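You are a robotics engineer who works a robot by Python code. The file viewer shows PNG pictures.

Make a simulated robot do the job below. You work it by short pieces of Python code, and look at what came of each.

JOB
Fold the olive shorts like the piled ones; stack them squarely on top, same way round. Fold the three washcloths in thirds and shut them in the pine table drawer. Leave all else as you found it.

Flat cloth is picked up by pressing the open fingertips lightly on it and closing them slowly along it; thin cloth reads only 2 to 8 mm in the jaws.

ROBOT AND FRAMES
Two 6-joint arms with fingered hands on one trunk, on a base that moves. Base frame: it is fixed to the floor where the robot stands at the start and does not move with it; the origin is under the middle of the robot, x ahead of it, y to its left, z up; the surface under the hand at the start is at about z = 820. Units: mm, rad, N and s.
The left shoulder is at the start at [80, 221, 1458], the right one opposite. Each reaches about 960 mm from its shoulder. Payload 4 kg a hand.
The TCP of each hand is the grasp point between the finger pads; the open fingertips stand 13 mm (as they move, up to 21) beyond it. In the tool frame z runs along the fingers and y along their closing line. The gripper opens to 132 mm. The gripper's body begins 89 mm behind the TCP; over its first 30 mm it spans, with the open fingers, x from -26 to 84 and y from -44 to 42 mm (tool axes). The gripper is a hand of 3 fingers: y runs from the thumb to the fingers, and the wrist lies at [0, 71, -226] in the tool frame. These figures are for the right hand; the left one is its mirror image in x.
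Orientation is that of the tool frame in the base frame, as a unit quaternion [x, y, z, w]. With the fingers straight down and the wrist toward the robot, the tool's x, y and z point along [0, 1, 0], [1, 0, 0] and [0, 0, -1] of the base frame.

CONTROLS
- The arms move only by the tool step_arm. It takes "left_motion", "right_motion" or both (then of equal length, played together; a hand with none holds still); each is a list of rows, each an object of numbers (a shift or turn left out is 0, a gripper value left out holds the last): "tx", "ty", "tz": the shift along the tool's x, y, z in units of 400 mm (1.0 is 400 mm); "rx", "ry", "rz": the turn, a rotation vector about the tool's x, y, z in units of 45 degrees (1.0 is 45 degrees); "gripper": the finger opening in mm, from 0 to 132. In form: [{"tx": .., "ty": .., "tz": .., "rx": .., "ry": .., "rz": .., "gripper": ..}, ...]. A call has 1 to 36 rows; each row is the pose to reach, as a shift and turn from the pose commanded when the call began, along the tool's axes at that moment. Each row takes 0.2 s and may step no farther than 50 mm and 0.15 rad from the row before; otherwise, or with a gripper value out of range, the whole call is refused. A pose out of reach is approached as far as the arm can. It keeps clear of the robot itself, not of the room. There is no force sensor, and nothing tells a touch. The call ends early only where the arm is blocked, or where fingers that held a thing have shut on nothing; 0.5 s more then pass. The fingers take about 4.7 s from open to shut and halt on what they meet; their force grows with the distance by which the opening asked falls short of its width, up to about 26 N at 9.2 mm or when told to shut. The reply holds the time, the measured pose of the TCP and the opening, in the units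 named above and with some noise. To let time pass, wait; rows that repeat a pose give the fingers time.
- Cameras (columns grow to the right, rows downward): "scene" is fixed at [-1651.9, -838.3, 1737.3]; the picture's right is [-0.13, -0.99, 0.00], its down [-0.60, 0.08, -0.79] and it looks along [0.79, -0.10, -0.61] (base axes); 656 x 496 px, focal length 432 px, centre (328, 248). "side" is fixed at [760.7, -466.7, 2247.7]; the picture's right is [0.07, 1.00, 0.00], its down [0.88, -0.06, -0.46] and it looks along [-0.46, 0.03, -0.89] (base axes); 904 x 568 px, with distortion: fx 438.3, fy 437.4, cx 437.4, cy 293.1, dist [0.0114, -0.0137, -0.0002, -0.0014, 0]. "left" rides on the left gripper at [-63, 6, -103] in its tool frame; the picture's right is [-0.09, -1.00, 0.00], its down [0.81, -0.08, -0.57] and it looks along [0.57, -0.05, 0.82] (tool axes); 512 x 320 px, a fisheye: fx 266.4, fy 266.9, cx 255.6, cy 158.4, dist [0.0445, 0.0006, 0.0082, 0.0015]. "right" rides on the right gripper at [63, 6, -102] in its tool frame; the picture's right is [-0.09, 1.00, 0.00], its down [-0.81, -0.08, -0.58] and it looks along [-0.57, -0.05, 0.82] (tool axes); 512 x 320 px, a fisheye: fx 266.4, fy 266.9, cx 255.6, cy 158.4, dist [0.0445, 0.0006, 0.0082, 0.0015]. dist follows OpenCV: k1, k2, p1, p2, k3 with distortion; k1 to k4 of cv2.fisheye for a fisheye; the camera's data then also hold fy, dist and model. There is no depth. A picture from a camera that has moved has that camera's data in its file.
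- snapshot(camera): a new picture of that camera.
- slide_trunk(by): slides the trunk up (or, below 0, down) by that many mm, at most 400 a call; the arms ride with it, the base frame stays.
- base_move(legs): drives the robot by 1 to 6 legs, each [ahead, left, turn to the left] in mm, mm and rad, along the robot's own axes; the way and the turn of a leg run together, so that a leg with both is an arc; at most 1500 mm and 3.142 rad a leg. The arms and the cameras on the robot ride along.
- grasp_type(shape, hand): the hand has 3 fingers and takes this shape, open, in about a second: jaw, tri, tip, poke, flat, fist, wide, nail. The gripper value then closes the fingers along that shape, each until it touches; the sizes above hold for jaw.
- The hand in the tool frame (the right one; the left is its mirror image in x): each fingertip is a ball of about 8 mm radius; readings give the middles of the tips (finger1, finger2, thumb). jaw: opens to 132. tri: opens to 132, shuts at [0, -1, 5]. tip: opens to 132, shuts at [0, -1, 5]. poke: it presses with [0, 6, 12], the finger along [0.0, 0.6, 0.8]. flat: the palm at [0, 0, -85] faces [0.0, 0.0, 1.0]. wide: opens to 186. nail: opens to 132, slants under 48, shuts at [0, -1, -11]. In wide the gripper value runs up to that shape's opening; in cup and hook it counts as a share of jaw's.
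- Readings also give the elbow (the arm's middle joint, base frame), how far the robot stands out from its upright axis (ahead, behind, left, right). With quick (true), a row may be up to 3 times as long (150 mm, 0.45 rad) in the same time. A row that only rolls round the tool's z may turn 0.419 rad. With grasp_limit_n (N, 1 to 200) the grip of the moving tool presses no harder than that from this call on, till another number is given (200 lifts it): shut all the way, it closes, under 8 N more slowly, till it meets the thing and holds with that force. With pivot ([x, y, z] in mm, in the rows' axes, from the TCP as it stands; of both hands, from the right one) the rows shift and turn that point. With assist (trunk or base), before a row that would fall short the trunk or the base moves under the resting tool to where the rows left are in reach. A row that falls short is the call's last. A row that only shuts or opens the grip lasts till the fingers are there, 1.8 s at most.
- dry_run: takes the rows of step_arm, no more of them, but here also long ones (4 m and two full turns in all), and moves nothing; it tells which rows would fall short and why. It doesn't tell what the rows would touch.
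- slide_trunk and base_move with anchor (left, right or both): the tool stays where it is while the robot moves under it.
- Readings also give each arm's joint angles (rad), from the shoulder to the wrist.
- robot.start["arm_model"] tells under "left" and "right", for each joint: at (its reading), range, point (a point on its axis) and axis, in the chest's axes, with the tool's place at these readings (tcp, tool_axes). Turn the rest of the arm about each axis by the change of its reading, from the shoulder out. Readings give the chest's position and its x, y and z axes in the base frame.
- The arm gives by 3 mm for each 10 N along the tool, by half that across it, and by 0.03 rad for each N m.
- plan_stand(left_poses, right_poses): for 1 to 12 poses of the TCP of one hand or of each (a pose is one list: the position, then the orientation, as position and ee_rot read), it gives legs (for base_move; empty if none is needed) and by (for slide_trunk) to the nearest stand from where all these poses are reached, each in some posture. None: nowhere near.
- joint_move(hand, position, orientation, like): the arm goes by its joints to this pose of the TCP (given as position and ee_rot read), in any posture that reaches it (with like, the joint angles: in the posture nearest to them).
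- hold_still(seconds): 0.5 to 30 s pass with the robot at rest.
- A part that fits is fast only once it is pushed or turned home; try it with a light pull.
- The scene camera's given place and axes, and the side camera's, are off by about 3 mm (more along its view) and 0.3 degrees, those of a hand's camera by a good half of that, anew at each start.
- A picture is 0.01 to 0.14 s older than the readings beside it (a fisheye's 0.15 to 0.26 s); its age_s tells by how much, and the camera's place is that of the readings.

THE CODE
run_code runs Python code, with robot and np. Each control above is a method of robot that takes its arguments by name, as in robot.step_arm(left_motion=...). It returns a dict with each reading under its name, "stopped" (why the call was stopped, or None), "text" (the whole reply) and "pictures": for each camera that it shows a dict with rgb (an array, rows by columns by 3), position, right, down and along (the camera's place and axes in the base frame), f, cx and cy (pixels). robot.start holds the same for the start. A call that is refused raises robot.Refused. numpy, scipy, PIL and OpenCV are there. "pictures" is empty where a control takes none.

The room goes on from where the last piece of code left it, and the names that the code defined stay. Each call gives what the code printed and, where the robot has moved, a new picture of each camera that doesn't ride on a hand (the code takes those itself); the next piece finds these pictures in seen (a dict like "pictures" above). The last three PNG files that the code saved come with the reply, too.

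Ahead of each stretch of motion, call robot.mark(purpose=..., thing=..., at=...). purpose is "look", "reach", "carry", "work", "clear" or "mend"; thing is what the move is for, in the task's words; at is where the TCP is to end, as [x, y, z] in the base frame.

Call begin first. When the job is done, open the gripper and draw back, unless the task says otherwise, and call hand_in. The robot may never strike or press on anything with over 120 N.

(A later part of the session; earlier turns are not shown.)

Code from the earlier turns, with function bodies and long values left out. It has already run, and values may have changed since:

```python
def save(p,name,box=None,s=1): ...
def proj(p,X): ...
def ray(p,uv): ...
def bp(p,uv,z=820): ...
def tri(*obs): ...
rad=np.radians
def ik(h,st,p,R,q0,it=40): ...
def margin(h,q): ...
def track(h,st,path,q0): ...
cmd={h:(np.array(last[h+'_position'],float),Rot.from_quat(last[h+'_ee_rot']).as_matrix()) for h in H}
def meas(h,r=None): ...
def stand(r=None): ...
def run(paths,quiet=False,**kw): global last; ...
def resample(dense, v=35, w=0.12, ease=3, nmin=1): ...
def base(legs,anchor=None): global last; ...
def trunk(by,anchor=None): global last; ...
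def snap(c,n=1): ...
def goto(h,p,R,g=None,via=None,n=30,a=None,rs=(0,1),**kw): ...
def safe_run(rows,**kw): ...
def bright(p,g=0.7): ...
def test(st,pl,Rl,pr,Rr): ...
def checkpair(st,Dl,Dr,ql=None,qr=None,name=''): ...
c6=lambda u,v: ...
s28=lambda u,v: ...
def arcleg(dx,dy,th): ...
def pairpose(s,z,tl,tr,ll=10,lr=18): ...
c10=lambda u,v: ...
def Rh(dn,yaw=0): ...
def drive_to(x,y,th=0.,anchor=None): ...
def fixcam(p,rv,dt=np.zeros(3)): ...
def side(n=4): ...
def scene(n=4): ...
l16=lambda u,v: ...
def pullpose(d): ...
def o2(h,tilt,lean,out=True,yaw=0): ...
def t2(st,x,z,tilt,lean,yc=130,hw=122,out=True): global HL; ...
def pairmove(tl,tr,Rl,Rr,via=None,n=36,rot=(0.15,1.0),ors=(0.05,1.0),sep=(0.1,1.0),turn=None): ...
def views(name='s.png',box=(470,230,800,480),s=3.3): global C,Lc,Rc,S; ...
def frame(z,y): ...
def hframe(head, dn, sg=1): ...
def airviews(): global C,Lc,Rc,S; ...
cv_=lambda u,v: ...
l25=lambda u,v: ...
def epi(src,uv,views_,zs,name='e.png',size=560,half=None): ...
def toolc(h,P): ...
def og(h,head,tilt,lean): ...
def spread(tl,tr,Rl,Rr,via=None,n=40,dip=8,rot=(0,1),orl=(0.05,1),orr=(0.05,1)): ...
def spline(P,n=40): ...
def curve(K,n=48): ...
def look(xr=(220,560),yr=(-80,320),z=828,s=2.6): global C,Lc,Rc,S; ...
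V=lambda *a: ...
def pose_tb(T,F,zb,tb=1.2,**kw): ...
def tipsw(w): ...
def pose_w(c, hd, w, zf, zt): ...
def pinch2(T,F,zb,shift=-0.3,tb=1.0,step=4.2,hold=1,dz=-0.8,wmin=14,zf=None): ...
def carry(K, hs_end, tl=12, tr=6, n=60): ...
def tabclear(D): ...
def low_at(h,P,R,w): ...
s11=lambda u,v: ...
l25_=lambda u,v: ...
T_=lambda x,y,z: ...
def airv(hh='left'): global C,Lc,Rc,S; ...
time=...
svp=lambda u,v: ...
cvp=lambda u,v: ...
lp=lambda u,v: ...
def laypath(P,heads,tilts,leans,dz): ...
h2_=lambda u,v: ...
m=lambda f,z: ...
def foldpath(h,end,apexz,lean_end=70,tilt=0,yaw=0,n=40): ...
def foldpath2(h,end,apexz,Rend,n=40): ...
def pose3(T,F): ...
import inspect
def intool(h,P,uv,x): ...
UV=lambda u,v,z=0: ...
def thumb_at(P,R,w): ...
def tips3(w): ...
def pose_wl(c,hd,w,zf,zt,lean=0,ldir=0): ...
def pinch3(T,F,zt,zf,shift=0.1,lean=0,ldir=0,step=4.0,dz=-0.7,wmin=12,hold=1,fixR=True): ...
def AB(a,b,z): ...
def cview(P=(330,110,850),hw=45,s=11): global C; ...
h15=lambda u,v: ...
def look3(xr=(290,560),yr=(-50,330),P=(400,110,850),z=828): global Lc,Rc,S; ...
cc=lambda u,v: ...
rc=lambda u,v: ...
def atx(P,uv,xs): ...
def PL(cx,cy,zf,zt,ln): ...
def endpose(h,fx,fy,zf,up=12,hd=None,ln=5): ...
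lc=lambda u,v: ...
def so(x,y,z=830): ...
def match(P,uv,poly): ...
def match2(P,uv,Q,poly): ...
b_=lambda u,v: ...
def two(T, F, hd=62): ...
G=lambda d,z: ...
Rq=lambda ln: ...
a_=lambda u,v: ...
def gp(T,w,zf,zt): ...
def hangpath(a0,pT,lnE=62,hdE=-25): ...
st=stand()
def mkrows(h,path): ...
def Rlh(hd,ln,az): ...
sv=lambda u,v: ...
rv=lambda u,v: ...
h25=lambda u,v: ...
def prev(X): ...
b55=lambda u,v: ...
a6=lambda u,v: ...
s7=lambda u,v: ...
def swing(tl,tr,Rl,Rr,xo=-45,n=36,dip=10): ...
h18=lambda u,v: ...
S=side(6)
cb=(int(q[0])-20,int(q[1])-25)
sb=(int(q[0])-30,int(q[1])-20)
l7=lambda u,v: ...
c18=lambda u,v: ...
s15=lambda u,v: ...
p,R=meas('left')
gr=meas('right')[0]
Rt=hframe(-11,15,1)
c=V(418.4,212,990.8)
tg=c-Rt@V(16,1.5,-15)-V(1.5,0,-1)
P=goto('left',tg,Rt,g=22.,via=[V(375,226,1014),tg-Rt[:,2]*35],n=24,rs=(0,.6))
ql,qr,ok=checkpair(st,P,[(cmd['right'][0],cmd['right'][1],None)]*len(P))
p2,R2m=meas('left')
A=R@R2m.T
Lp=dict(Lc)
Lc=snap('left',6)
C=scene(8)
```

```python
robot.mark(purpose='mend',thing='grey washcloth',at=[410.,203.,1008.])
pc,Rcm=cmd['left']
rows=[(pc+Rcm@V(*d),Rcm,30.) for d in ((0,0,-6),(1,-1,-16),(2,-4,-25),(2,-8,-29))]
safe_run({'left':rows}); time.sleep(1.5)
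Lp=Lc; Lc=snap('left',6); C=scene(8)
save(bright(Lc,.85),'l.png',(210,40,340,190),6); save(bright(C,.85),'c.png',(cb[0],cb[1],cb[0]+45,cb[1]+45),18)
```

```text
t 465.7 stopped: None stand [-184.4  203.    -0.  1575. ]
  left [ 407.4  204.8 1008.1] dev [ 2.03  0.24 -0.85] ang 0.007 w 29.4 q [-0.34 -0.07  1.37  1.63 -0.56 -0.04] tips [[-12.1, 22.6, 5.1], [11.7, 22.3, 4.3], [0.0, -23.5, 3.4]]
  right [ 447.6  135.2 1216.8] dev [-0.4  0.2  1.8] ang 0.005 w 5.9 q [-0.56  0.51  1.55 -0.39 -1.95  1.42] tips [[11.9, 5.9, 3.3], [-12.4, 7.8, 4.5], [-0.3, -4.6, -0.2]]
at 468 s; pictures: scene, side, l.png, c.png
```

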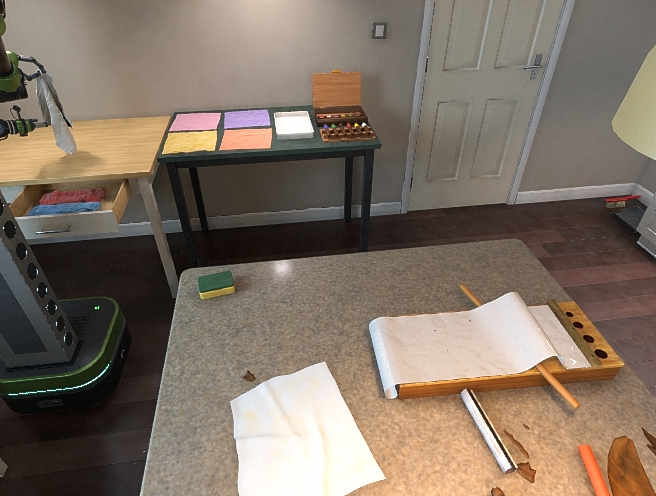

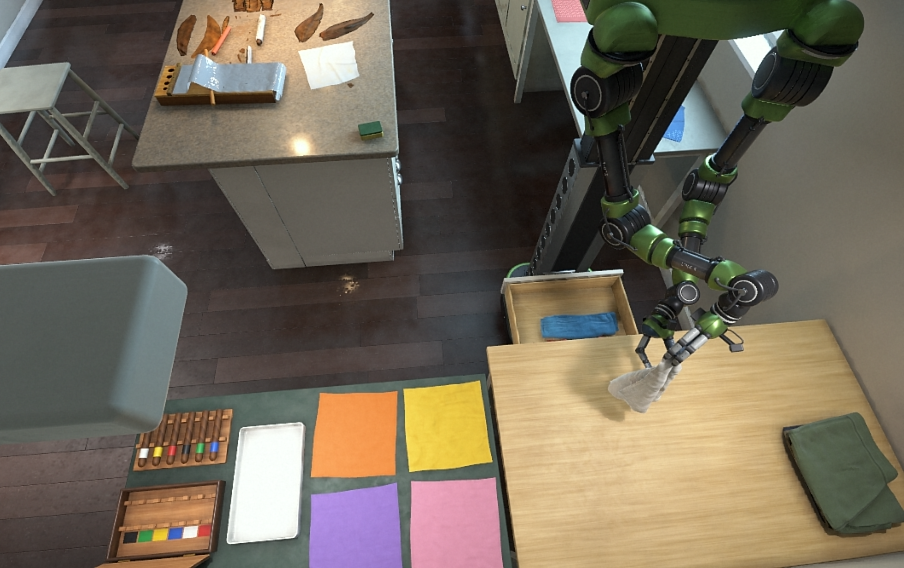

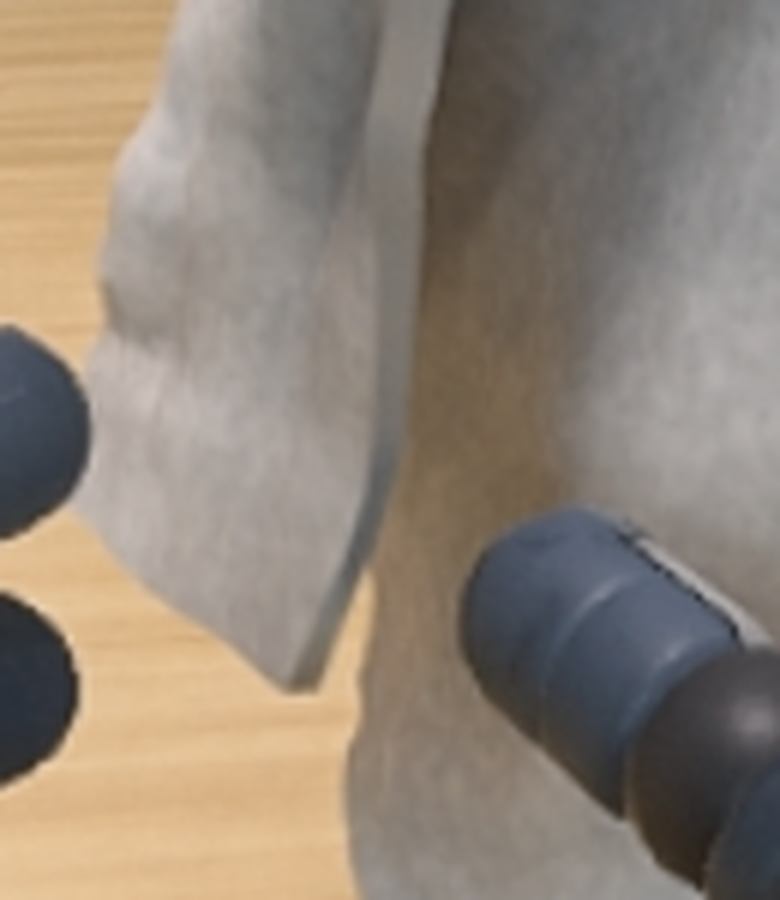

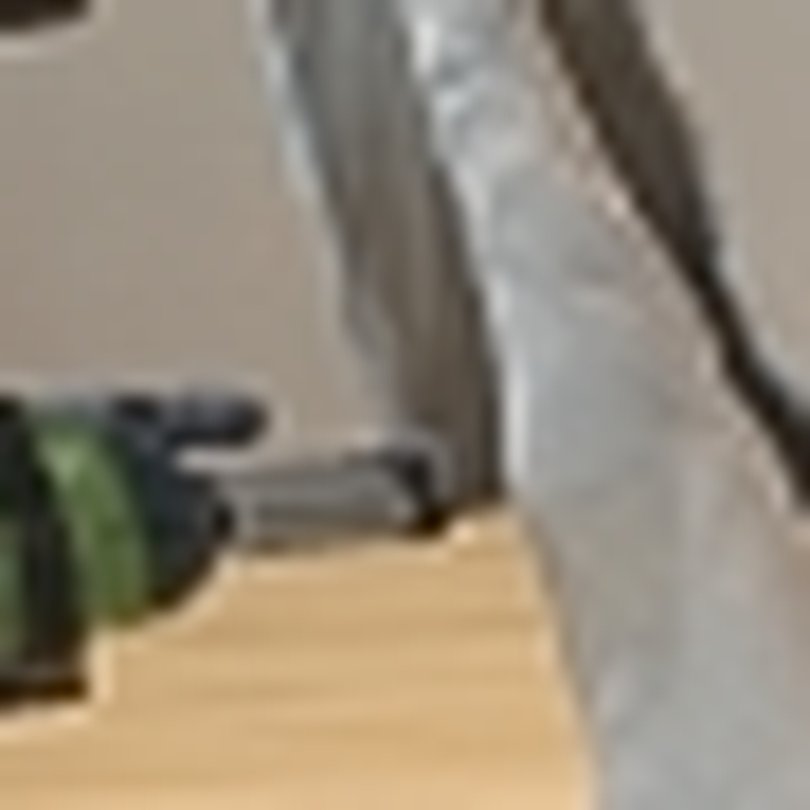

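```python
l6=lambda u,v:(210+u/6-.42,40+v/6-.42)
p3,R3=meas('left')
for x in (8,12,16,20,24,28,32):
    t=intool('left',Lc,l6(303,690),x); X=p3+R3@t; print(t.round(1),X.round(1),np.linalg.norm(X-gr).round(),((proj(C,[X])[0]-cb+.47)*18).round())
for nm,uv in (('bend',l6(400,130)),('mid',l6(392,400))):
  for zt in (5,10,15,20,25,30):
    o=R3.T@(Lc['position']-p3); d=R3.T@ray(Lc,uv); t=o+d*(zt-o[2])/d[2]; X=p3+R3@t; print(nm,t.round(1),X.round(1),((proj(C,[X])[0]-cb+.47)*18).round())
```

```text
[ 8.  -2.7  3.7] [408.4 201.9 999.4] 231.0 [354. 504.]
[12.  -3.2  9.7] [412.9 200.6 994. ] 235.0 [375. 518.]
[16.  -3.7 15.6] [417.4 199.2 988.6] 239.0 [396. 532.]
[20.  -4.2 21.5] [422.  197.9 983.2] 243.0 [417. 545.]
[24.  -4.7 27.5] [426.5 196.5 977.8] 248.0 [438. 559.]
[28.  -5.3 33.4] [431.  195.2 972.4] 252.0 [458. 572.]
[32.  -5.8 39.3] [435.5 193.8 966.9] 257.0 [479. 586.]
bend [-37.1  -4.7   5. ] [ 420.7  197.2 1042.6] [324. 318.]
bend [-35.9  -5.2  10. ] [ 425.   195.9 1040.1] [340. 321.]
bend [-34.7  -5.8  15. ] [ 429.3  194.5 1037.6] [357. 325.]
bend [-33.4  -6.3  20. ] [ 433.7  193.2 1035.2] [373. 328.]
bend [-32.2  -6.8  25. ] [ 438.   191.8 1032.7] [389. 331.]
bend [-31.   -7.3  30. ] [ 442.4  190.5 1030.2] [405. 335.]
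mid [-17.1  -6.7   5. ] [ 415.2  196.4 1023.3] [350. 401.]
mid [-15.   -7.3  10. ] [ 419.3  195.  1019.9] [367. 408.]
mid [-12.8  -7.9  15. ] [ 423.4  193.6 1016.5] [385. 415.]
mid [-10.6  -8.5  20. ] [ 427.5  192.3 1013.1] [402. 422.]
mid [-8.5 -9.1 25. ] [ 431.6  190.9 1009.7] [419. 429.]
mid [-6.3 -9.7 30. ] [ 435.6  189.5 1006.3] [437. 436.]
at 468 s; pictures: none, as the robot has not moved
```

```python
robot.mark(purpose='reach',thing='grey washcloth',at=[430.,195.,1002.])
pc,Rcm=cmd['left']
rows=[(pc+Rcm@V(*d),Rcm,None) for d in ((0,-4,1),(0,-6,7),(-1,-6,15),(-1,-5,22),(-1,-4.5,26))]
safe_run({'left':rows}); time.sleep(.5)
Lc=snap('left',5); save(bright(Lc,.85),'l.png',(190,60,340,220),5)
for x in (10,15,20): print(intool('left',Lc,(255,175),x))
```

```text
t 469.3 stopped: None stand [-184.4  203.    -0.  1575. ]
  left [ 431.5  195.5 1002.8] dev [ 2.08  0.2  -0.38] ang 0.006 w 29.4 q [-0.34  0.    1.27  1.67 -0.56 -0.08] tips [[-12.1, 22.6, 5.1], [11.7, 22.3, 4.3], [0.0, -23.5, 3.4]]
  right [ 447.6  135.1 1216.8] dev [-0.4  0.1  1.8] ang 0.005 w 5.9 q [-0.56  0.51  1.55 -0.39 -1.95  1.42] tips [[11.9, 5.9, 3.3], [-12.4, 7.8, 4.5], [-0.3, -4.6, -0.2]]
[10.   -0.36 -9.61]
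[15.   -0.81 -3.32]
[20.   -1.26  2.98]
at 470 s; pictures: scene, side, l.png
```

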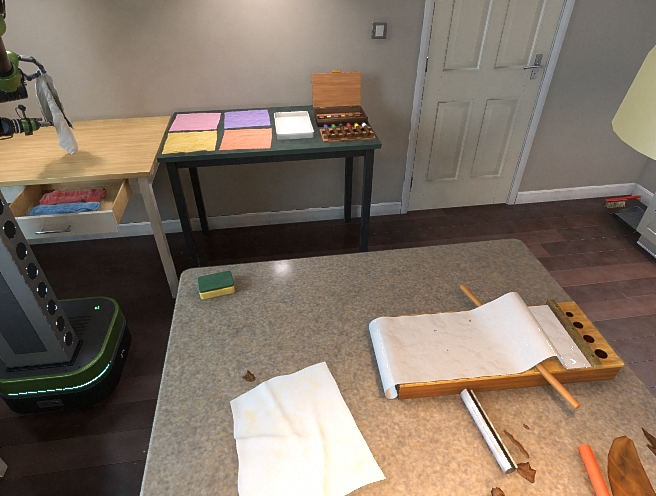

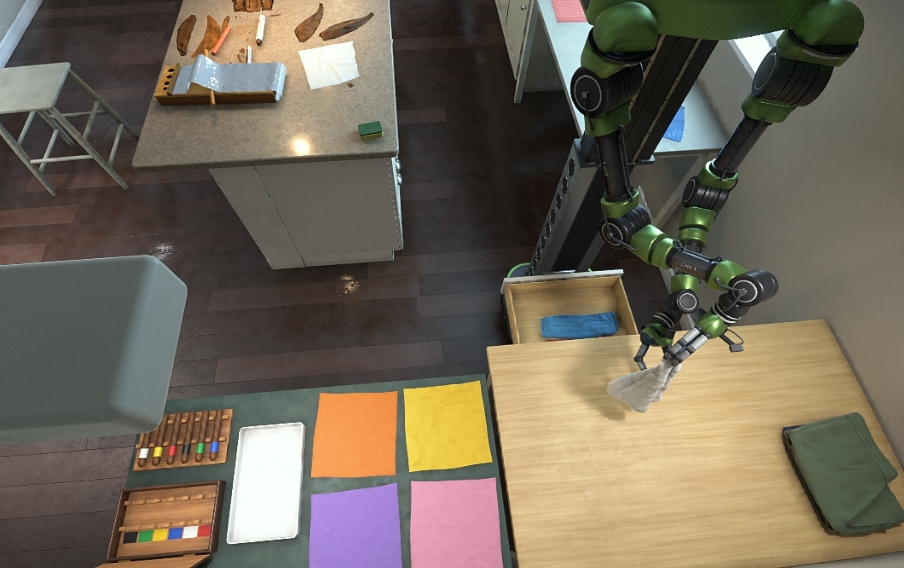

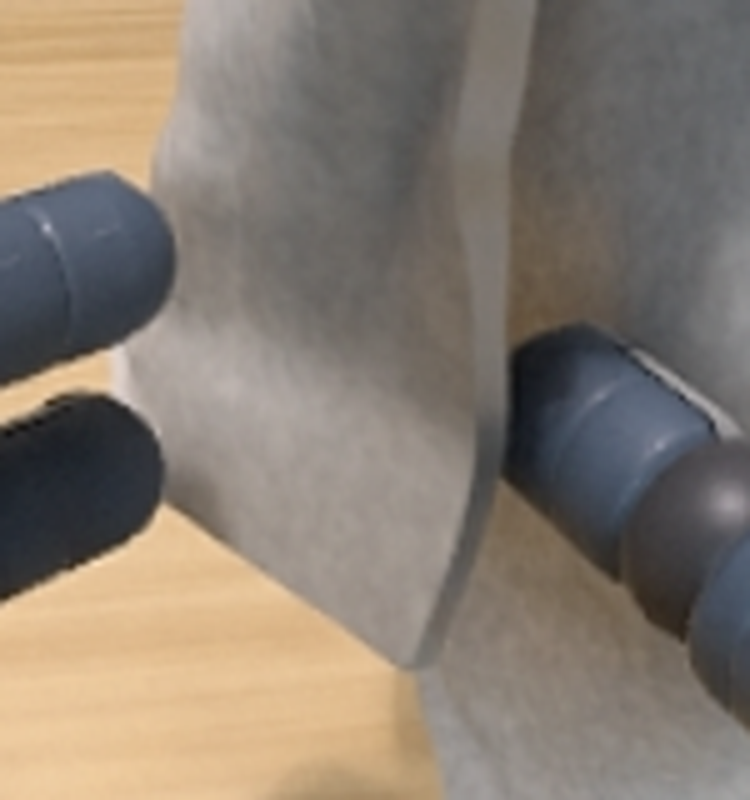

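```python
for x in (12,16,20): print(intool('left',Lc,(272.6,192.6),x).round(1))
pc,Rcm=cmd['left']
run({'left':[(pc+Rcm@V(0.5,-1,0.5),Rcm,24.),(pc+Rcm@V(1,-2,1),Rcm,18.),(pc+Rcm@V(1,-3,1),Rcm,12.),(pc+Rcm@V(1,-3,1),Rcm,0.),(pc+Rcm@V(1,-3,1),Rcm,0.)]})
time.sleep(.4); Lc=snap('left',4); save(bright(Lc,.8),'l.png',None,2.5)
```

```text
[ 12.   -8.1 -18.2]
[ 16.   -8.8 -13.8]
[20.  -9.6 -9.3]
t 472.7 stopped: None stand [-184.4  203.    -0.  1575. ]
  left [ 432.1  192.3 1001.5] dev [ 2.56  0.08 -0.46] ang 0.006 w 11.2 q [-0.35  0.01  1.25  1.68 -0.55 -0.09] tips [[-11.5, 6.2, 3.1], [11.7, 7.8, 2.3], [-0.4, -6.0, -0.4]]
  right [ 447.5  135.1 1216.8] dev [-0.5  0.1  1.8] ang 0.005 w 5.9 q [-0.56  0.51  1.55 -0.39 -1.95  1.42] tips [[11.9, 5.9, 3.3], [-12.4, 7.8, 4.5], [-0.3, -4.6, -0.2]]
at 473 s; pictures: scene, side, l.png
```

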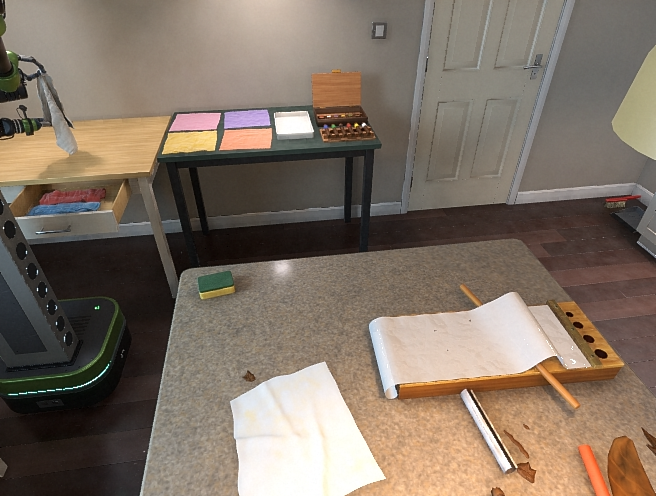

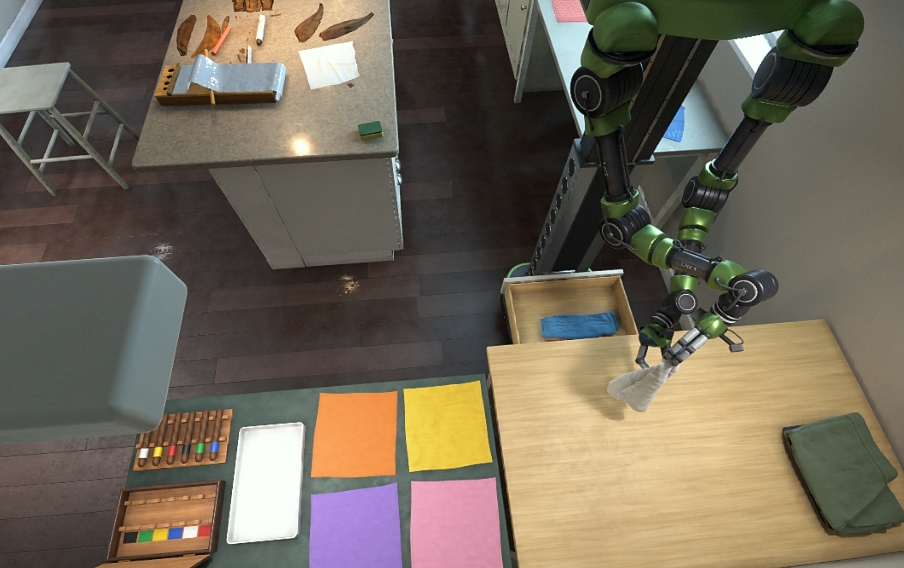

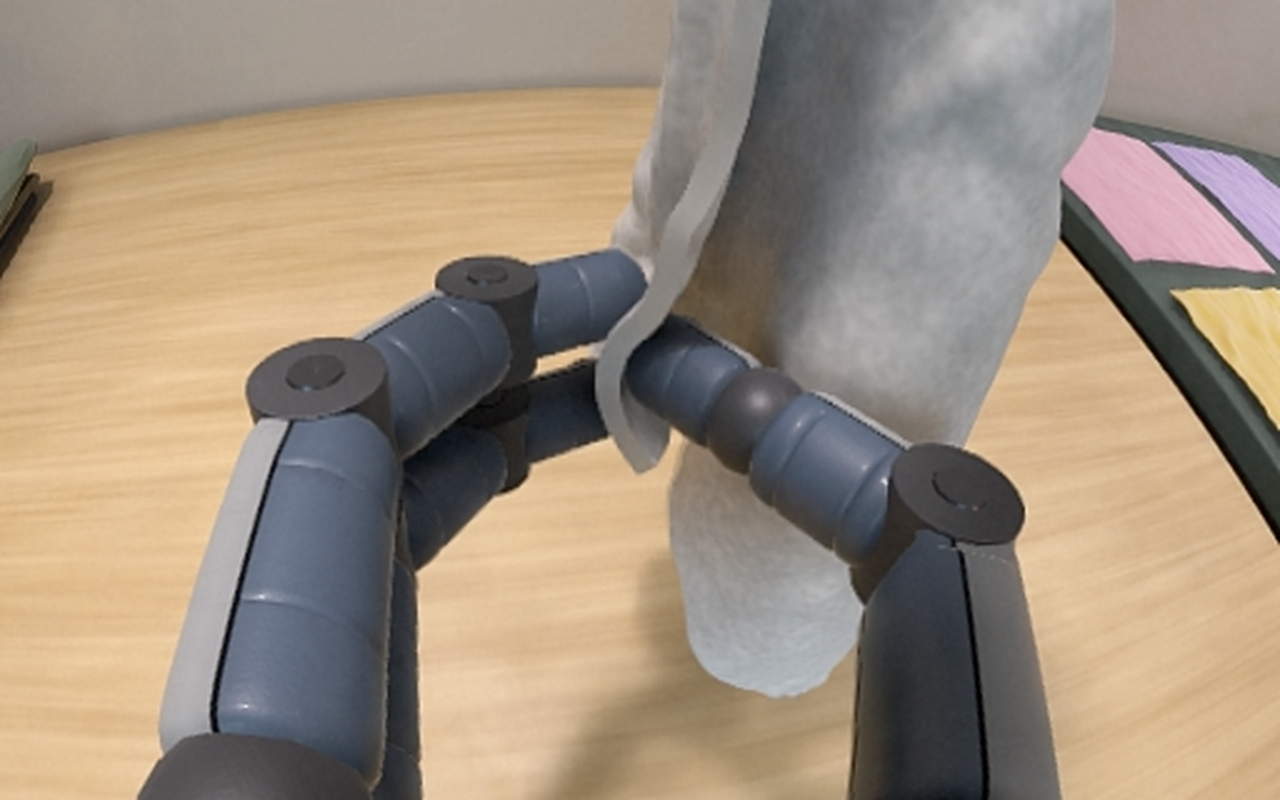

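```python
def ikbest(h,st_,p,R,q0):
    q,e=ik(h,st_,p,R,q0,it=80); return q,e,float(np.min(margin(h,q)))
def seqtest(st_,keys,q0,h='left',n=8):
    D=[]
    for a,b in zip(keys[:-1],keys[1:]):
        for s in np.linspace(0,1,n,endpoint=False):
            k=np.array(a)+(np.array(b)-np.array(a))*s; D.append((V(k[0],112+118,k[1]),og(h,k[2],k[3],k[4]),None))
    k=keys[-1]; D.append((V(k[0],112+118,k[1]),og(h,k[2],k[3],k[4]),None))
    q,e=ik(h,st_,D[0][0],D[0][1],q0,it=100)
    qs,es=track(h,st_,D,q); return es.max().round(3),np.min([margin(h,q) for q in qs],0).round(2),qs[-1].round(2)
for bx in (-150,-184,-230,-280):
  for cz in (1575,1490,1400,1320):
    s_=np.array([bx,112,0,cz])
    a=seqtest(s_,[(330,1130,0,5,56),(190,1055,0,5,56),(300,985,0,5,45),(385,890,0,5,35),(305,848,0,5,47)],V(0,0,1.9,0,-1.8,0))
    b=seqtest(s_,[(215,820,145,5,50),(290,895,145,5,0),(375,852,145,5,-40)],V(0,0,1.5,0,0.3,2.6))
    b2=seqtest(s_,[(215,820,145,5,50),(290,895,145,5,0),(375,852,145,5,-40)],V(0,0,1.5,1.0,-0.3,1.6))
    print(bx,cz,'lay',a[0],a[1],'| f2',b[0],b[1],'|',b2[0],b2[1])
```

```text
-150 1575 lay 0.0 [1.22 0.47 0.24 2.75 0.27 2.41] | f2 0.545 [1.34 0.71 0.4  1.41 0.89 0.  ] | 0.425 [1.33 0.72 0.4  0.   0.89 0.42]
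-150 1490 lay 0.029 [1.22 0.49 0.02 2.75 0.   2.44] | f2 0.35 [1.34 0.57 0.64 1.59 0.61 0.  ] | 0.469 [1.32 0.57 0.64 0.   0.61 0.28]
-150 1400 lay 0.485 [1.22 0.59 0.   2.74 0.   2.48] | f2 0.033 [1.35 0.45 0.38 1.88 0.35 0.  ] | 4.872 [0. 0. 0. 0. 0. 0.]
-150 1320 lay 0.907 [1.23 0.8  0.   2.72 0.   2.54] | f2 0.001 [1.35 0.36 0.17 2.38 0.15 0.07] | 4.697 [0. 0. 0. 0. 0. 0.]
-184 1575 lay 0.0 [1.34 0.56 0.29 2.78 0.26 2.54] | f2 0.768 [1.49 0.77 0.5  1.5  0.86 0.  ] | 0.187 [1.49 0.79 0.5  0.   0.86 0.4 ]
-184 1490 lay 0.027 [1.35 0.59 0.06 2.78 0.   2.56] | f2 0.659 [1.49 0.64 0.38 1.68 0.66 0.  ] | 0.128 [1.49 0.64 0.38 0.   0.66 0.31]
-184 1400 lay 0.518 [1.35 0.72 0.   2.77 0.   2.59] | f2 0.473 [1.48 0.52 0.44 1.89 0.4  0.  ] | 0.017 [1.49 0.52 0.44 0.   0.4  0.2 ]
-184 1320 lay 0.937 [1.34 0.96 0.   2.76 0.   2.64] | f2 0.216 [1.47 0.44 0.24 2.04 0.2  0.  ] | 0.891 [1.47 0.44 0.12 0.   0.07 2.37]
-230 1575 lay 0.0 [1.46 0.68 0.36 2.78 0.26 2.66] | f2 1.011 [1.53 0.87 0.4  1.57 0.85 0.  ] | 0.277 [1.6  0.89 0.4  0.   0.85 0.38]
-230 1490 lay 0.007 [1.46 0.73 0.14 2.78 0.   2.67] | f2 0.957 [1.49 0.74 0.2  1.75 0.73 0.  ] | 0.117 [1.6  0.74 0.2  0.1  0.73 0.35]
-230 1400 lay 0.433 [1.46 0.88 0.   2.77 0.   2.69] | f2 0.738 [1.47 0.62 0.54 1.92 0.48 0.  ] | 0.001 [1.6  0.62 0.54 0.4  0.48 0.23]
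-230 1320 lay 0.958 [1.45 1.1  0.   2.76 0.   2.72] | f2 0.554 [1.47 0.55 0.33 2.02 0.28 0.  ] | 0.001 [1.6  0.56 0.33 1.2  0.28 0.14]
-280 1575 lay 0.0 [1.53 0.81 0.45 2.78 0.28 2.74] | f2 1.197 [1.53 0.98 0.07 1.55 0.99 0.  ] | 0.408 [1.66 1.01 0.07 0.07 0.99 0.43]
-280 1490 lay 0.0 [1.54 0.87 0.24 2.78 0.03 2.74] | f2 1.183 [1.48 0.85 0.   1.54 0.82 0.  ] | 0.249 [1.66 0.86 0.   0.25 0.82 0.4 ]
-280 1400 lay 0.332 [1.54 1.02 0.06 2.78 0.   2.75] | f2 0.975 [1.48 0.73 0.29 1.71 0.57 0.  ] | 0.106 [1.66 0.74 0.29 0.67 0.57 0.28]
-280 1320 lay 0.757 [1.53 1.23 0.   2.77 0.   2.77] | f2 0.001 [1.66 0.69 0.32 1.46 0.37 0.19] | 0.001 [1.66 0.69 0.32 1.46 0.37 0.19]
at 473 s; pictures: none, as the robot has not moved
```

```python
for bx in (-184,-230,-280):
  for cz in (1575,1520,1463):
    s_=np.array([bx,112,0,cz])
    out=[]
    for tl,l0,lm,l1 in ((50,0,15,0),(45,10,25,10),(50,-10,10,0)):
        b=seqtest(s_,[(213,820,-90,tl,l0),(235,880,-45,tl,(l0+lm)/2),(292,900,0,tl,lm),(345,885,45,tl,(l1+lm)/2),(372,848,90,tl,l1)],V(0,0,1.5,0.9,-1.5,-1.6))
        out.append((float(b[0]),b[1].tolist()))
    print(bx,cz,out)
```

```text
-184 1575 [(0.258, [1.63, 1.1, 0.35, 1.47, 0.06, 1.27]), (0.182, [1.64, 0.99, 0.13, 1.52, 0.17, 1.35]), (0.267, [1.63, 1.2, 0.07, 1.49, 0.08, 1.32])]
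-184 1520 [(0.132, [1.63, 1.03, 0.09, 1.47, 0.0, 1.31]), (0.045, [1.64, 0.93, 0.18, 1.5, 0.02, 1.37]), (0.136, [1.63, 1.12, 0.25, 1.45, 0.0, 1.35])]
-184 1463 [(0.29, [1.63, 0.99, 0.46, 1.42, 0.0, 1.34]), (0.149, [1.63, 0.89, 0.74, 1.46, 0.0, 1.38]), (0.343, [1.63, 1.08, 0.46, 1.42, 0.0, 1.38])]
-230 1575 [(0.355, [1.65, 1.23, 0.09, 1.47, 0.14, 1.28]), (0.266, [1.66, 1.11, 0.13, 1.5, 0.25, 1.35]), (0.348, [1.65, 1.35, 0.13, 1.46, 0.13, 1.32])]
-230 1520 [(0.22, [1.65, 1.15, 0.28, 1.44, 0.0, 1.32]), (0.126, [1.66, 1.04, 0.18, 1.49, 0.07, 1.37]), (0.22, [1.65, 1.26, 0.33, 1.44, 0.0, 1.35])]
-230 1463 [(0.214, [1.65, 1.11, 0.18, 1.42, 0.0, 1.35]), (0.091, [1.66, 1.01, 0.34, 1.47, 0.0, 1.39]), (0.263, [1.65, 1.2, 0.26, 1.42, 0.0, 1.38])]
-280 1575 [(0.457, [1.67, 1.4, 0.18, 1.45, 0.05, 1.28]), (0.365, [1.68, 1.26, 0.19, 1.5, 0.2, 1.35]), (0.457, [1.67, 1.52, 0.26, 1.45, 0.02, 1.3])]
-280 1520 [(0.312, [1.67, 1.3, 0.18, 1.41, 0.0, 1.32]), (0.239, [1.68, 1.18, 0.25, 1.48, 0.16, 1.37]), (0.321, [1.67, 1.41, 0.18, 1.42, 0.0, 1.35])]
-280 1463 [(0.202, [1.67, 1.25, 0.27, 1.41, 0.0, 1.35]), (0.115, [1.68, 1.14, 0.22, 1.47, 0.0, 1.39]), (0.202, [1.67, 1.35, 0.34, 1.41, 0.0, 1.38])]
at 473 s; pictures: none, as the robot has not moved
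```

```python
def minlean(s_,x,z,hd,tl,h='left',y=230):
    for ln in range(-10,61,5):
        q,e=ik(h,s_,V(x,y,z),og(h,hd,tl,ln),V(0,0,1.5,0.8,-1.5,rad(hd)),it=120)
        if e<3e-3 and np.min(margin(h,q))>0.04 and q[2]>0.35: return ln
    return None
for bx in (-150,-184,-230):
  for cz in (1520,1490,1463,1430):
    s_=np.array([bx,112,0,cz])
    print(bx,cz,[[minlean(s_,x,z,hd,tl) for x,z,hd in ((213,820,-90),(235,880,-45),(292,900,0),(345,885,45),(372,848,90))] for tl in (50,40)])
```

```text
-150 1520 [[-10, 0, 25, 30, 35], [-10, 5, 25, 20, -5]]
-150 1490 [[-10, 10, 35, 40, -5], [-10, 10, 30, 25, -10]]
-150 1463 [[-10, 15, 40, 45, -10], [-10, 15, 35, 35, -10]]
-150 1430 [[-10, 20, 45, 50, -10], [-10, 20, 40, 40, -10]]
-184 1520 [[-10, 0, 25, 20, None], [-10, 5, 25, 10, 5]]
-184 1490 [[-10, 10, 30, 35, 20], [-10, 10, 30, 25, -5]]
-184 1463 [[-10, 15, 35, 40, -5], [-10, 15, 35, 30, -10]]
-184 1430 [[-10, 20, 40, 50, -10], [-10, 20, 40, 35, -10]]
-230 1520 [[-10, 0, 20, 30, None], [-10, 0, 20, 10, None]]
-230 1490 [[-10, 5, 30, 15, None], [-10, 10, 30, 0, 15]]
-230 1463 [[-10, 10, 35, 35, None], [-10, 15, 35, 25, 0]]
-230 1430 [[-10, 20, 40, 45, 5], [-10, 20, 40, 30, -10]]
at 473 s; pictures: none, as the robot has not moved
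```

```python
Rl,Rr=og('left',0,7,58),og('right',0,7,58)
D=spread(V(235,203+116,1135),V(235,203-116,1135),Rl,Rr,via=[V(410,185,1135),V(320,203,1145)],n=40,dip=6,rot=(0,.75),orl=(0.05,.9),orr=(0,.7))
ql,qr,ok=checkpair(st,D['left'],D['right']); print(ql,qr,ok)
if ok:
    robot.mark(purpose='work',thing='grey washcloth',at=[235.,319.,1135.])
    safe_run(resample(D,v=20,w=0.09,ease=4))
    time.sleep(1.5)
    S=side(6); Lc=snap('left',3); Rc=snap('right',3)
    q=proj(S,[V(250,203,1000)])[0]; save(bright(S,.85),'s.png',(int(q[0])-80,int(q[1])-60,int(q[0])+80,int(q[1])+50),7)
    save(np.hstack([bright(Lc,.85)['rgb'],bright(Rc,.85)['rgb']]),'l.png',None,1.5)
    C=scene(5); save(bright(C,.8),'c.png',(0,50,110,200),6)
```

```text
errL 0.001 errR 0.001 marL [1.47 0.69 0.15 1.18 0.34 2.6 ] marR [1.31 0.7  0.15 2.48 0.05 1.58] dist 214
[-0.39 -0.46  2.42 -0.03 -1.64  0.3 ] [-0.41 -0.46  2.41 -0.03 -1.64  0.3 ] True
t 478.6 stopped: None stand [-184.3  203.    -0.  1575. ]
  left [ 236.5  317.4 1135.4] dev [ 1.5 -1.6  0.4] ang 0.006 w 8.7 q [-0.4  -0.44  2.4  -0.04 -1.64  0.29] tips [[-11.5, 6.2, 3.1], [12.0, 7.5, 2.6], [0.1, -5.4, -0.6]]
  right [ 233.8   86.4 1136.7] dev [-1.2 -0.6  1.7] ang 0.005 w 6.2 q [-0.39 -0.45  2.41 -0.03 -1.63  0.29] tips [[11.9, 5.9, 3.3], [-12.8, 7.1, 4.2], [-0.3, -4.6, -0.2]]
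at 481 s; pictures: scene, side, s.png, l.png, c.png
```

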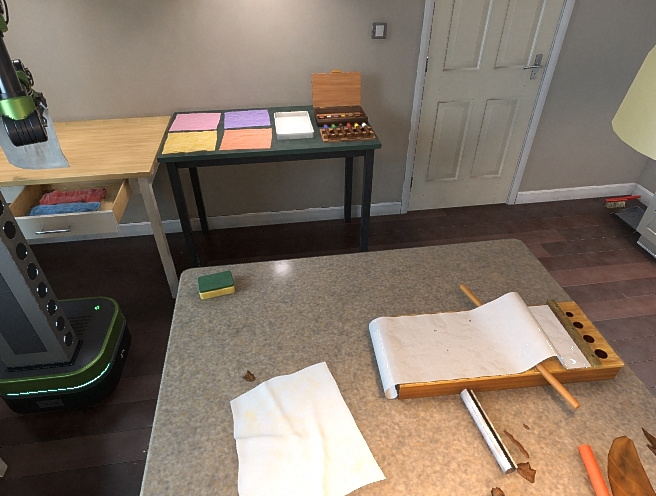

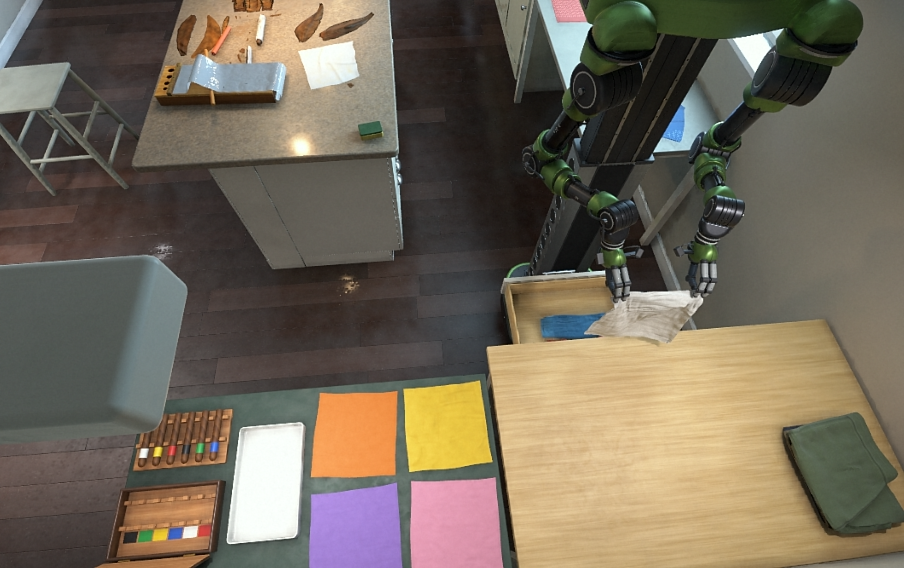

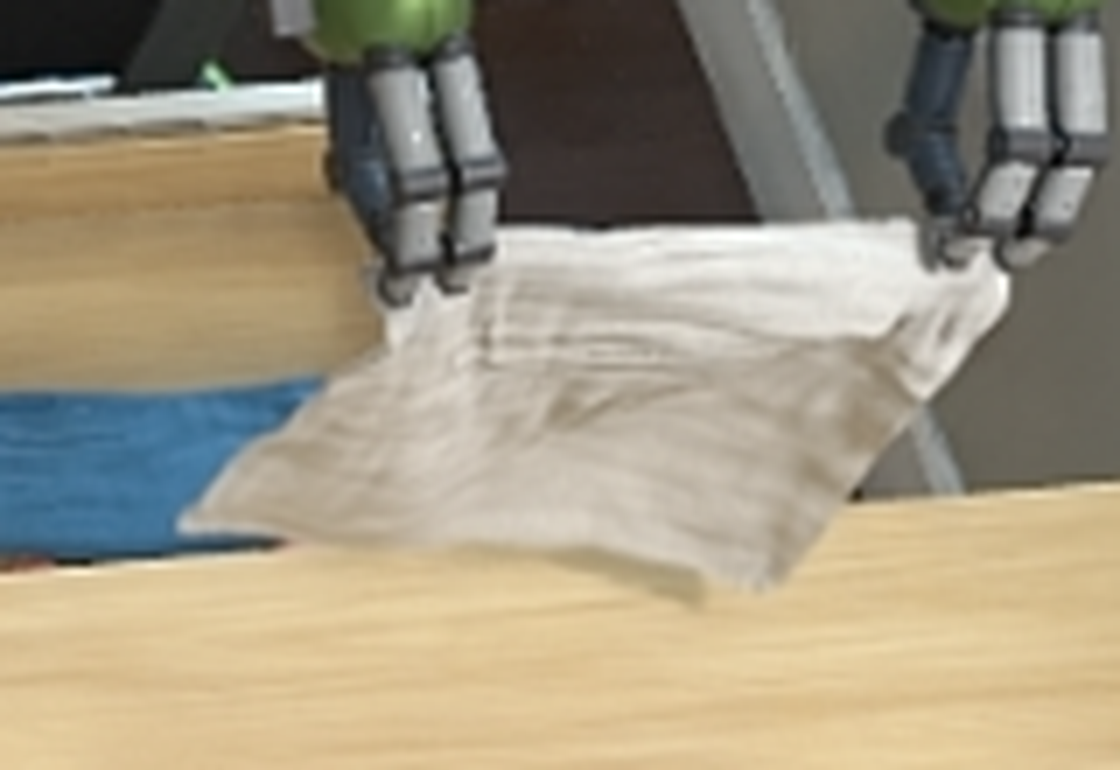

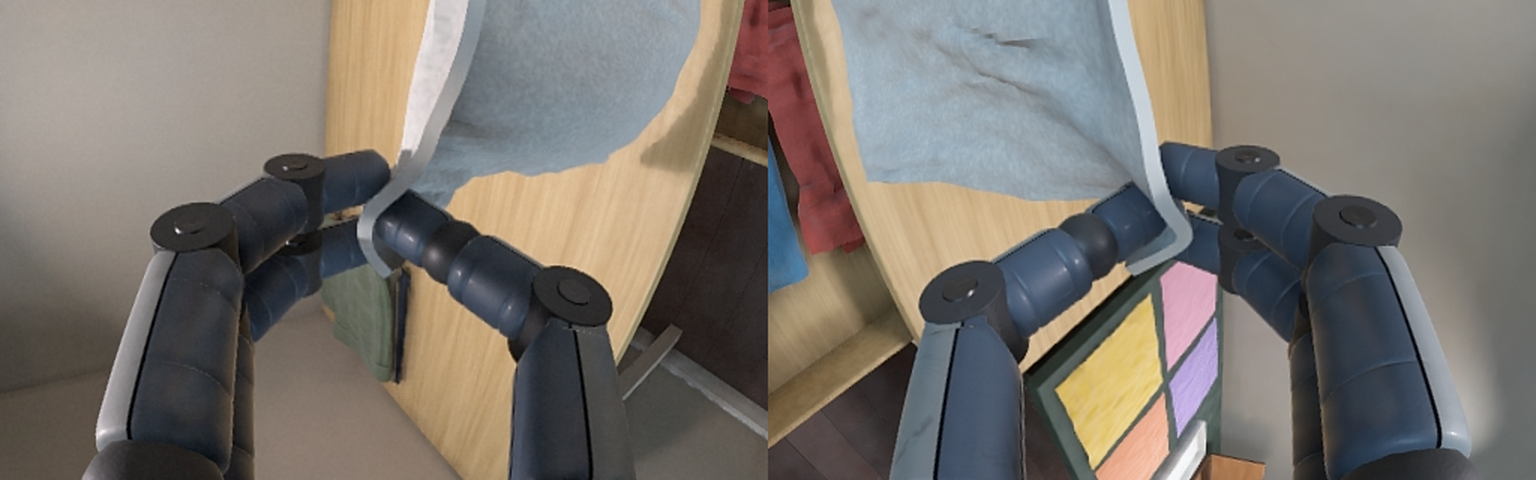

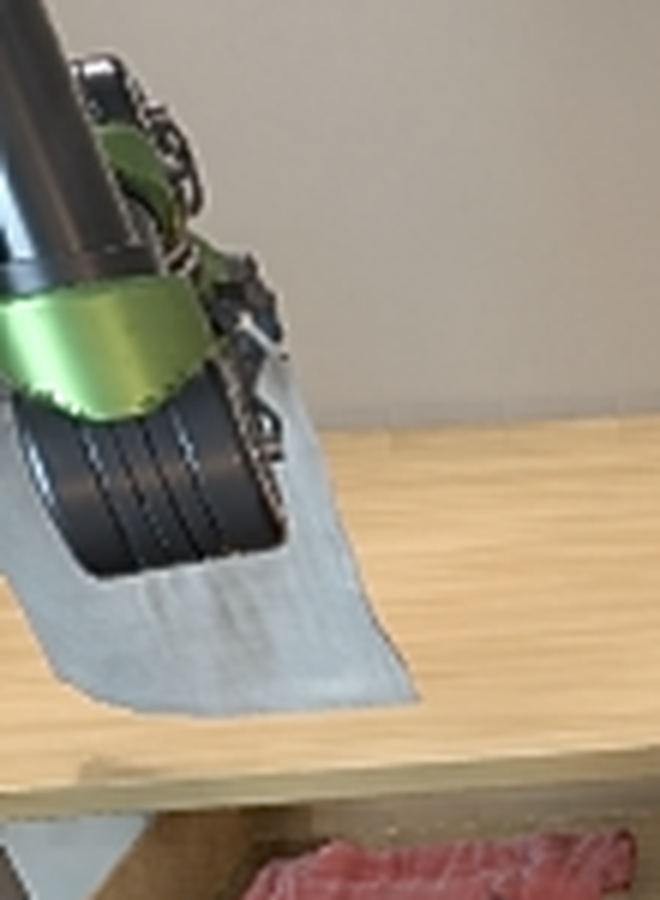

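```python
sb=(int(q[0])-80,int(q[1])-60); s7=lambda u,v:(sb[0]+u/7-.43,sb[1]+v/7-.43)
hl=lambda u,v:(u/1.5-.17,v/1.5-.17); hr=lambda u,v:((u-768)/1.5-.17,v/1.5-.17)
for nm,obs in (('br',((S,s7(178,528)),(Rc,hr(868,181)))),('br2',((S,s7(178,528)),(C,(420/6-.42,50+702/6-.42)))),('bl',((S,s7(772,590)),(Lc,hl(610,160)))),('blb',((S,s7(772,590)),(Lc,hl(645,130)))),('blc',((S,s7(772,590)),(Lc,hl(455,180))))):
    X,e=tri(*obs); print(nm,X.round(1),np.round(e,1))
for z in (860,880,900): print([bp(S,s7(*uv),z).round() for uv in ((178,528),(400,548),(580,545),(720,580),(772,590))])
save(bright(Lc,.85),'l.png',(240,0,512,170),4.5)
```

```text
br [236.4  71.5 869.4] [0.5 0.5]
br2 [234.8  72.8 866.5] [0.5 0.5]
bl [290.8 337.4 879.3] [4.1 4.1]
blb [281.3 319.9 878.3] [23.3 23.3]
blc [327.9 319.6 995.2] [40.1 40.1]
[array([233.,  75., 860.]), array([251., 180., 860.]), array([256., 267., 860.]), array([278., 330., 860.]), array([285., 353., 860.])]
[array([240.,  67., 880.]), array([258., 171., 880.]), array([263., 257., 880.]), array([285., 318., 880.]), array([292., 341., 880.])]
[array([248.,  59., 900.]), array([265., 161., 900.]), array([270., 246., 900.]), array([292., 307., 900.]), array([299., 329., 900.])]
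at 481 s; pictures: l.png
```

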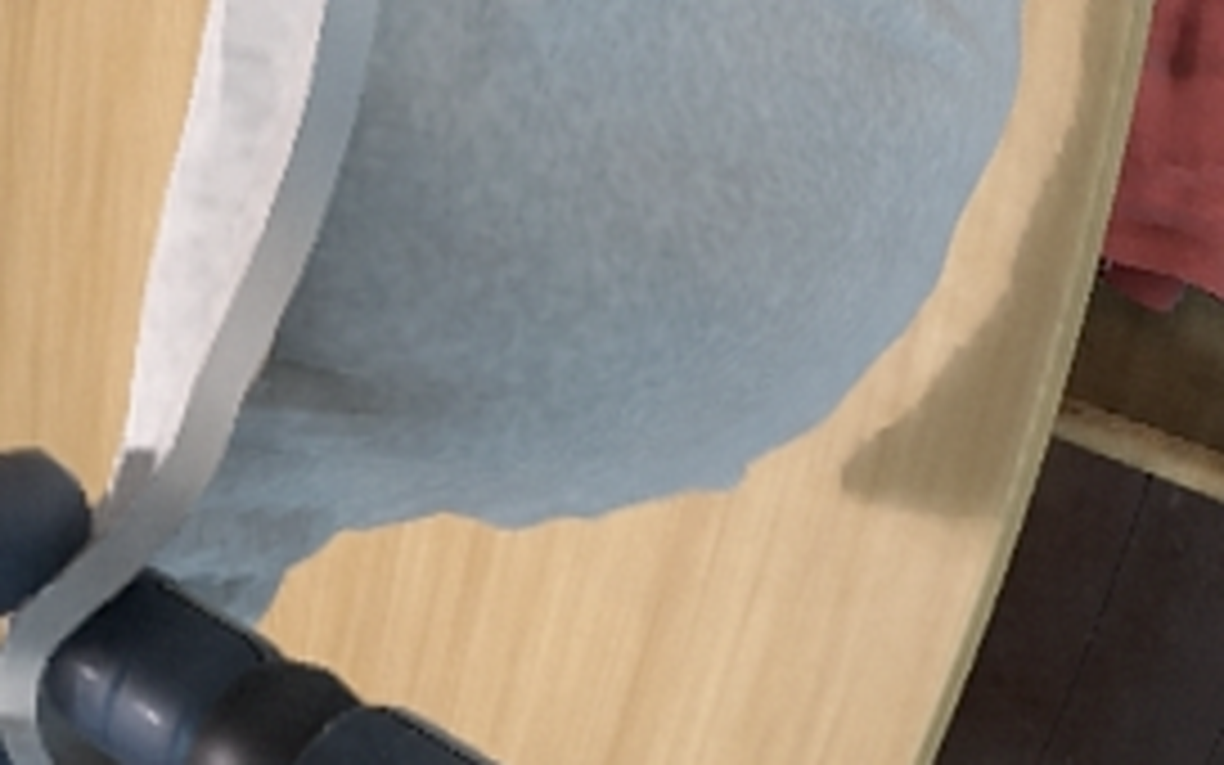

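```python
for bx in (-255,):
  for cz in (1475,1463,1440,1420,1400):
    s_=np.array([bx,112,0,cz])
    print(bx,cz,[[minlean(s_,x,z,hd,tl) for x,z,hd in ((213,820,-90),(235,880,-45),(292,900,0),(345,885,45),(372,848,90))] for tl in (45,38)],[minlean(s_,x,z,0,7) for x,z in ((165,1037),(235,1037),(300,1010),(350,965),(400,895),(305,848))])
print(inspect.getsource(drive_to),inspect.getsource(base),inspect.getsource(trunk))
```

```text
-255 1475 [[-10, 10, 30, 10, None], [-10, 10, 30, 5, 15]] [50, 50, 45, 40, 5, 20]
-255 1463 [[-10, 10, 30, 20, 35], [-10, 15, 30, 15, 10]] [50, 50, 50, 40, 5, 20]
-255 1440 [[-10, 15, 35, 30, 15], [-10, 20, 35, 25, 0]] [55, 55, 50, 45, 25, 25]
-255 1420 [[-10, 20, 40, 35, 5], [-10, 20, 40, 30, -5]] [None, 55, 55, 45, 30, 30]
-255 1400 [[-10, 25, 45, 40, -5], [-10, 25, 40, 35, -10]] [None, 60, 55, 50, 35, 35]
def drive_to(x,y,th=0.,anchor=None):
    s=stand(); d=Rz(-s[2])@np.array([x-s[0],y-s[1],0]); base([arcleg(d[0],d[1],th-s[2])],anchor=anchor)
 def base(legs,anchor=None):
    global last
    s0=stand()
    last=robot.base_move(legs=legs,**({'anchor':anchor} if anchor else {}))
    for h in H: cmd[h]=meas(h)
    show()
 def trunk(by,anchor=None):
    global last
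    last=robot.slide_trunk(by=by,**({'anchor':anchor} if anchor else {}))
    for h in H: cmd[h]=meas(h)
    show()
at 481 s; pictures: none, as the robot has not moved
```

```python
robot.mark(purpose='carry',thing='grey washcloth',at=[168.,228.,1038.])
drive_to(-252,112,0.)
st=stand(); time.sleep(1.0)
S=side(3); q=proj(S,[V(200,112,950)])[0]; sb=(int(q[0])-80,int(q[1])-60); save(bright(S,.85),'s.png',(sb[0],sb[1],sb[0]+160,sb[1]+110),7)
Lc=snap('left',2); Rc=snap('right',2); save(np.hstack([bright(Lc,.85)['rgb'],bright(Rc,.85)['rgb']]),'l.png',None,1.5)
```

```text
t 483.3 stopped: None stand [-251.1  111.1    0.  1575. ]
  left [ 169.7  231.3 1134.6] dev [0. 0. 0.] ang 0.0 w 8.7 q [-0.39 -0.44  2.4  -0.04 -1.64  0.29] tips [[-11.5, 6.2, 3.1], [12.0, 7.5, 2.6], [0.1, -5.4, -0.6]]
  right [ 169.4    0.5 1135.7] dev [0. 0. 0.] ang 0.0 w 6.2 q [-0.39 -0.45  2.4  -0.03 -1.63  0.29] tips [[11.9, 5.9, 3.3], [-12.8, 7.1, 4.2], [-0.3, -4.6, -0.2]]
at 485 s; pictures: scene, side, s.png, l.png
```

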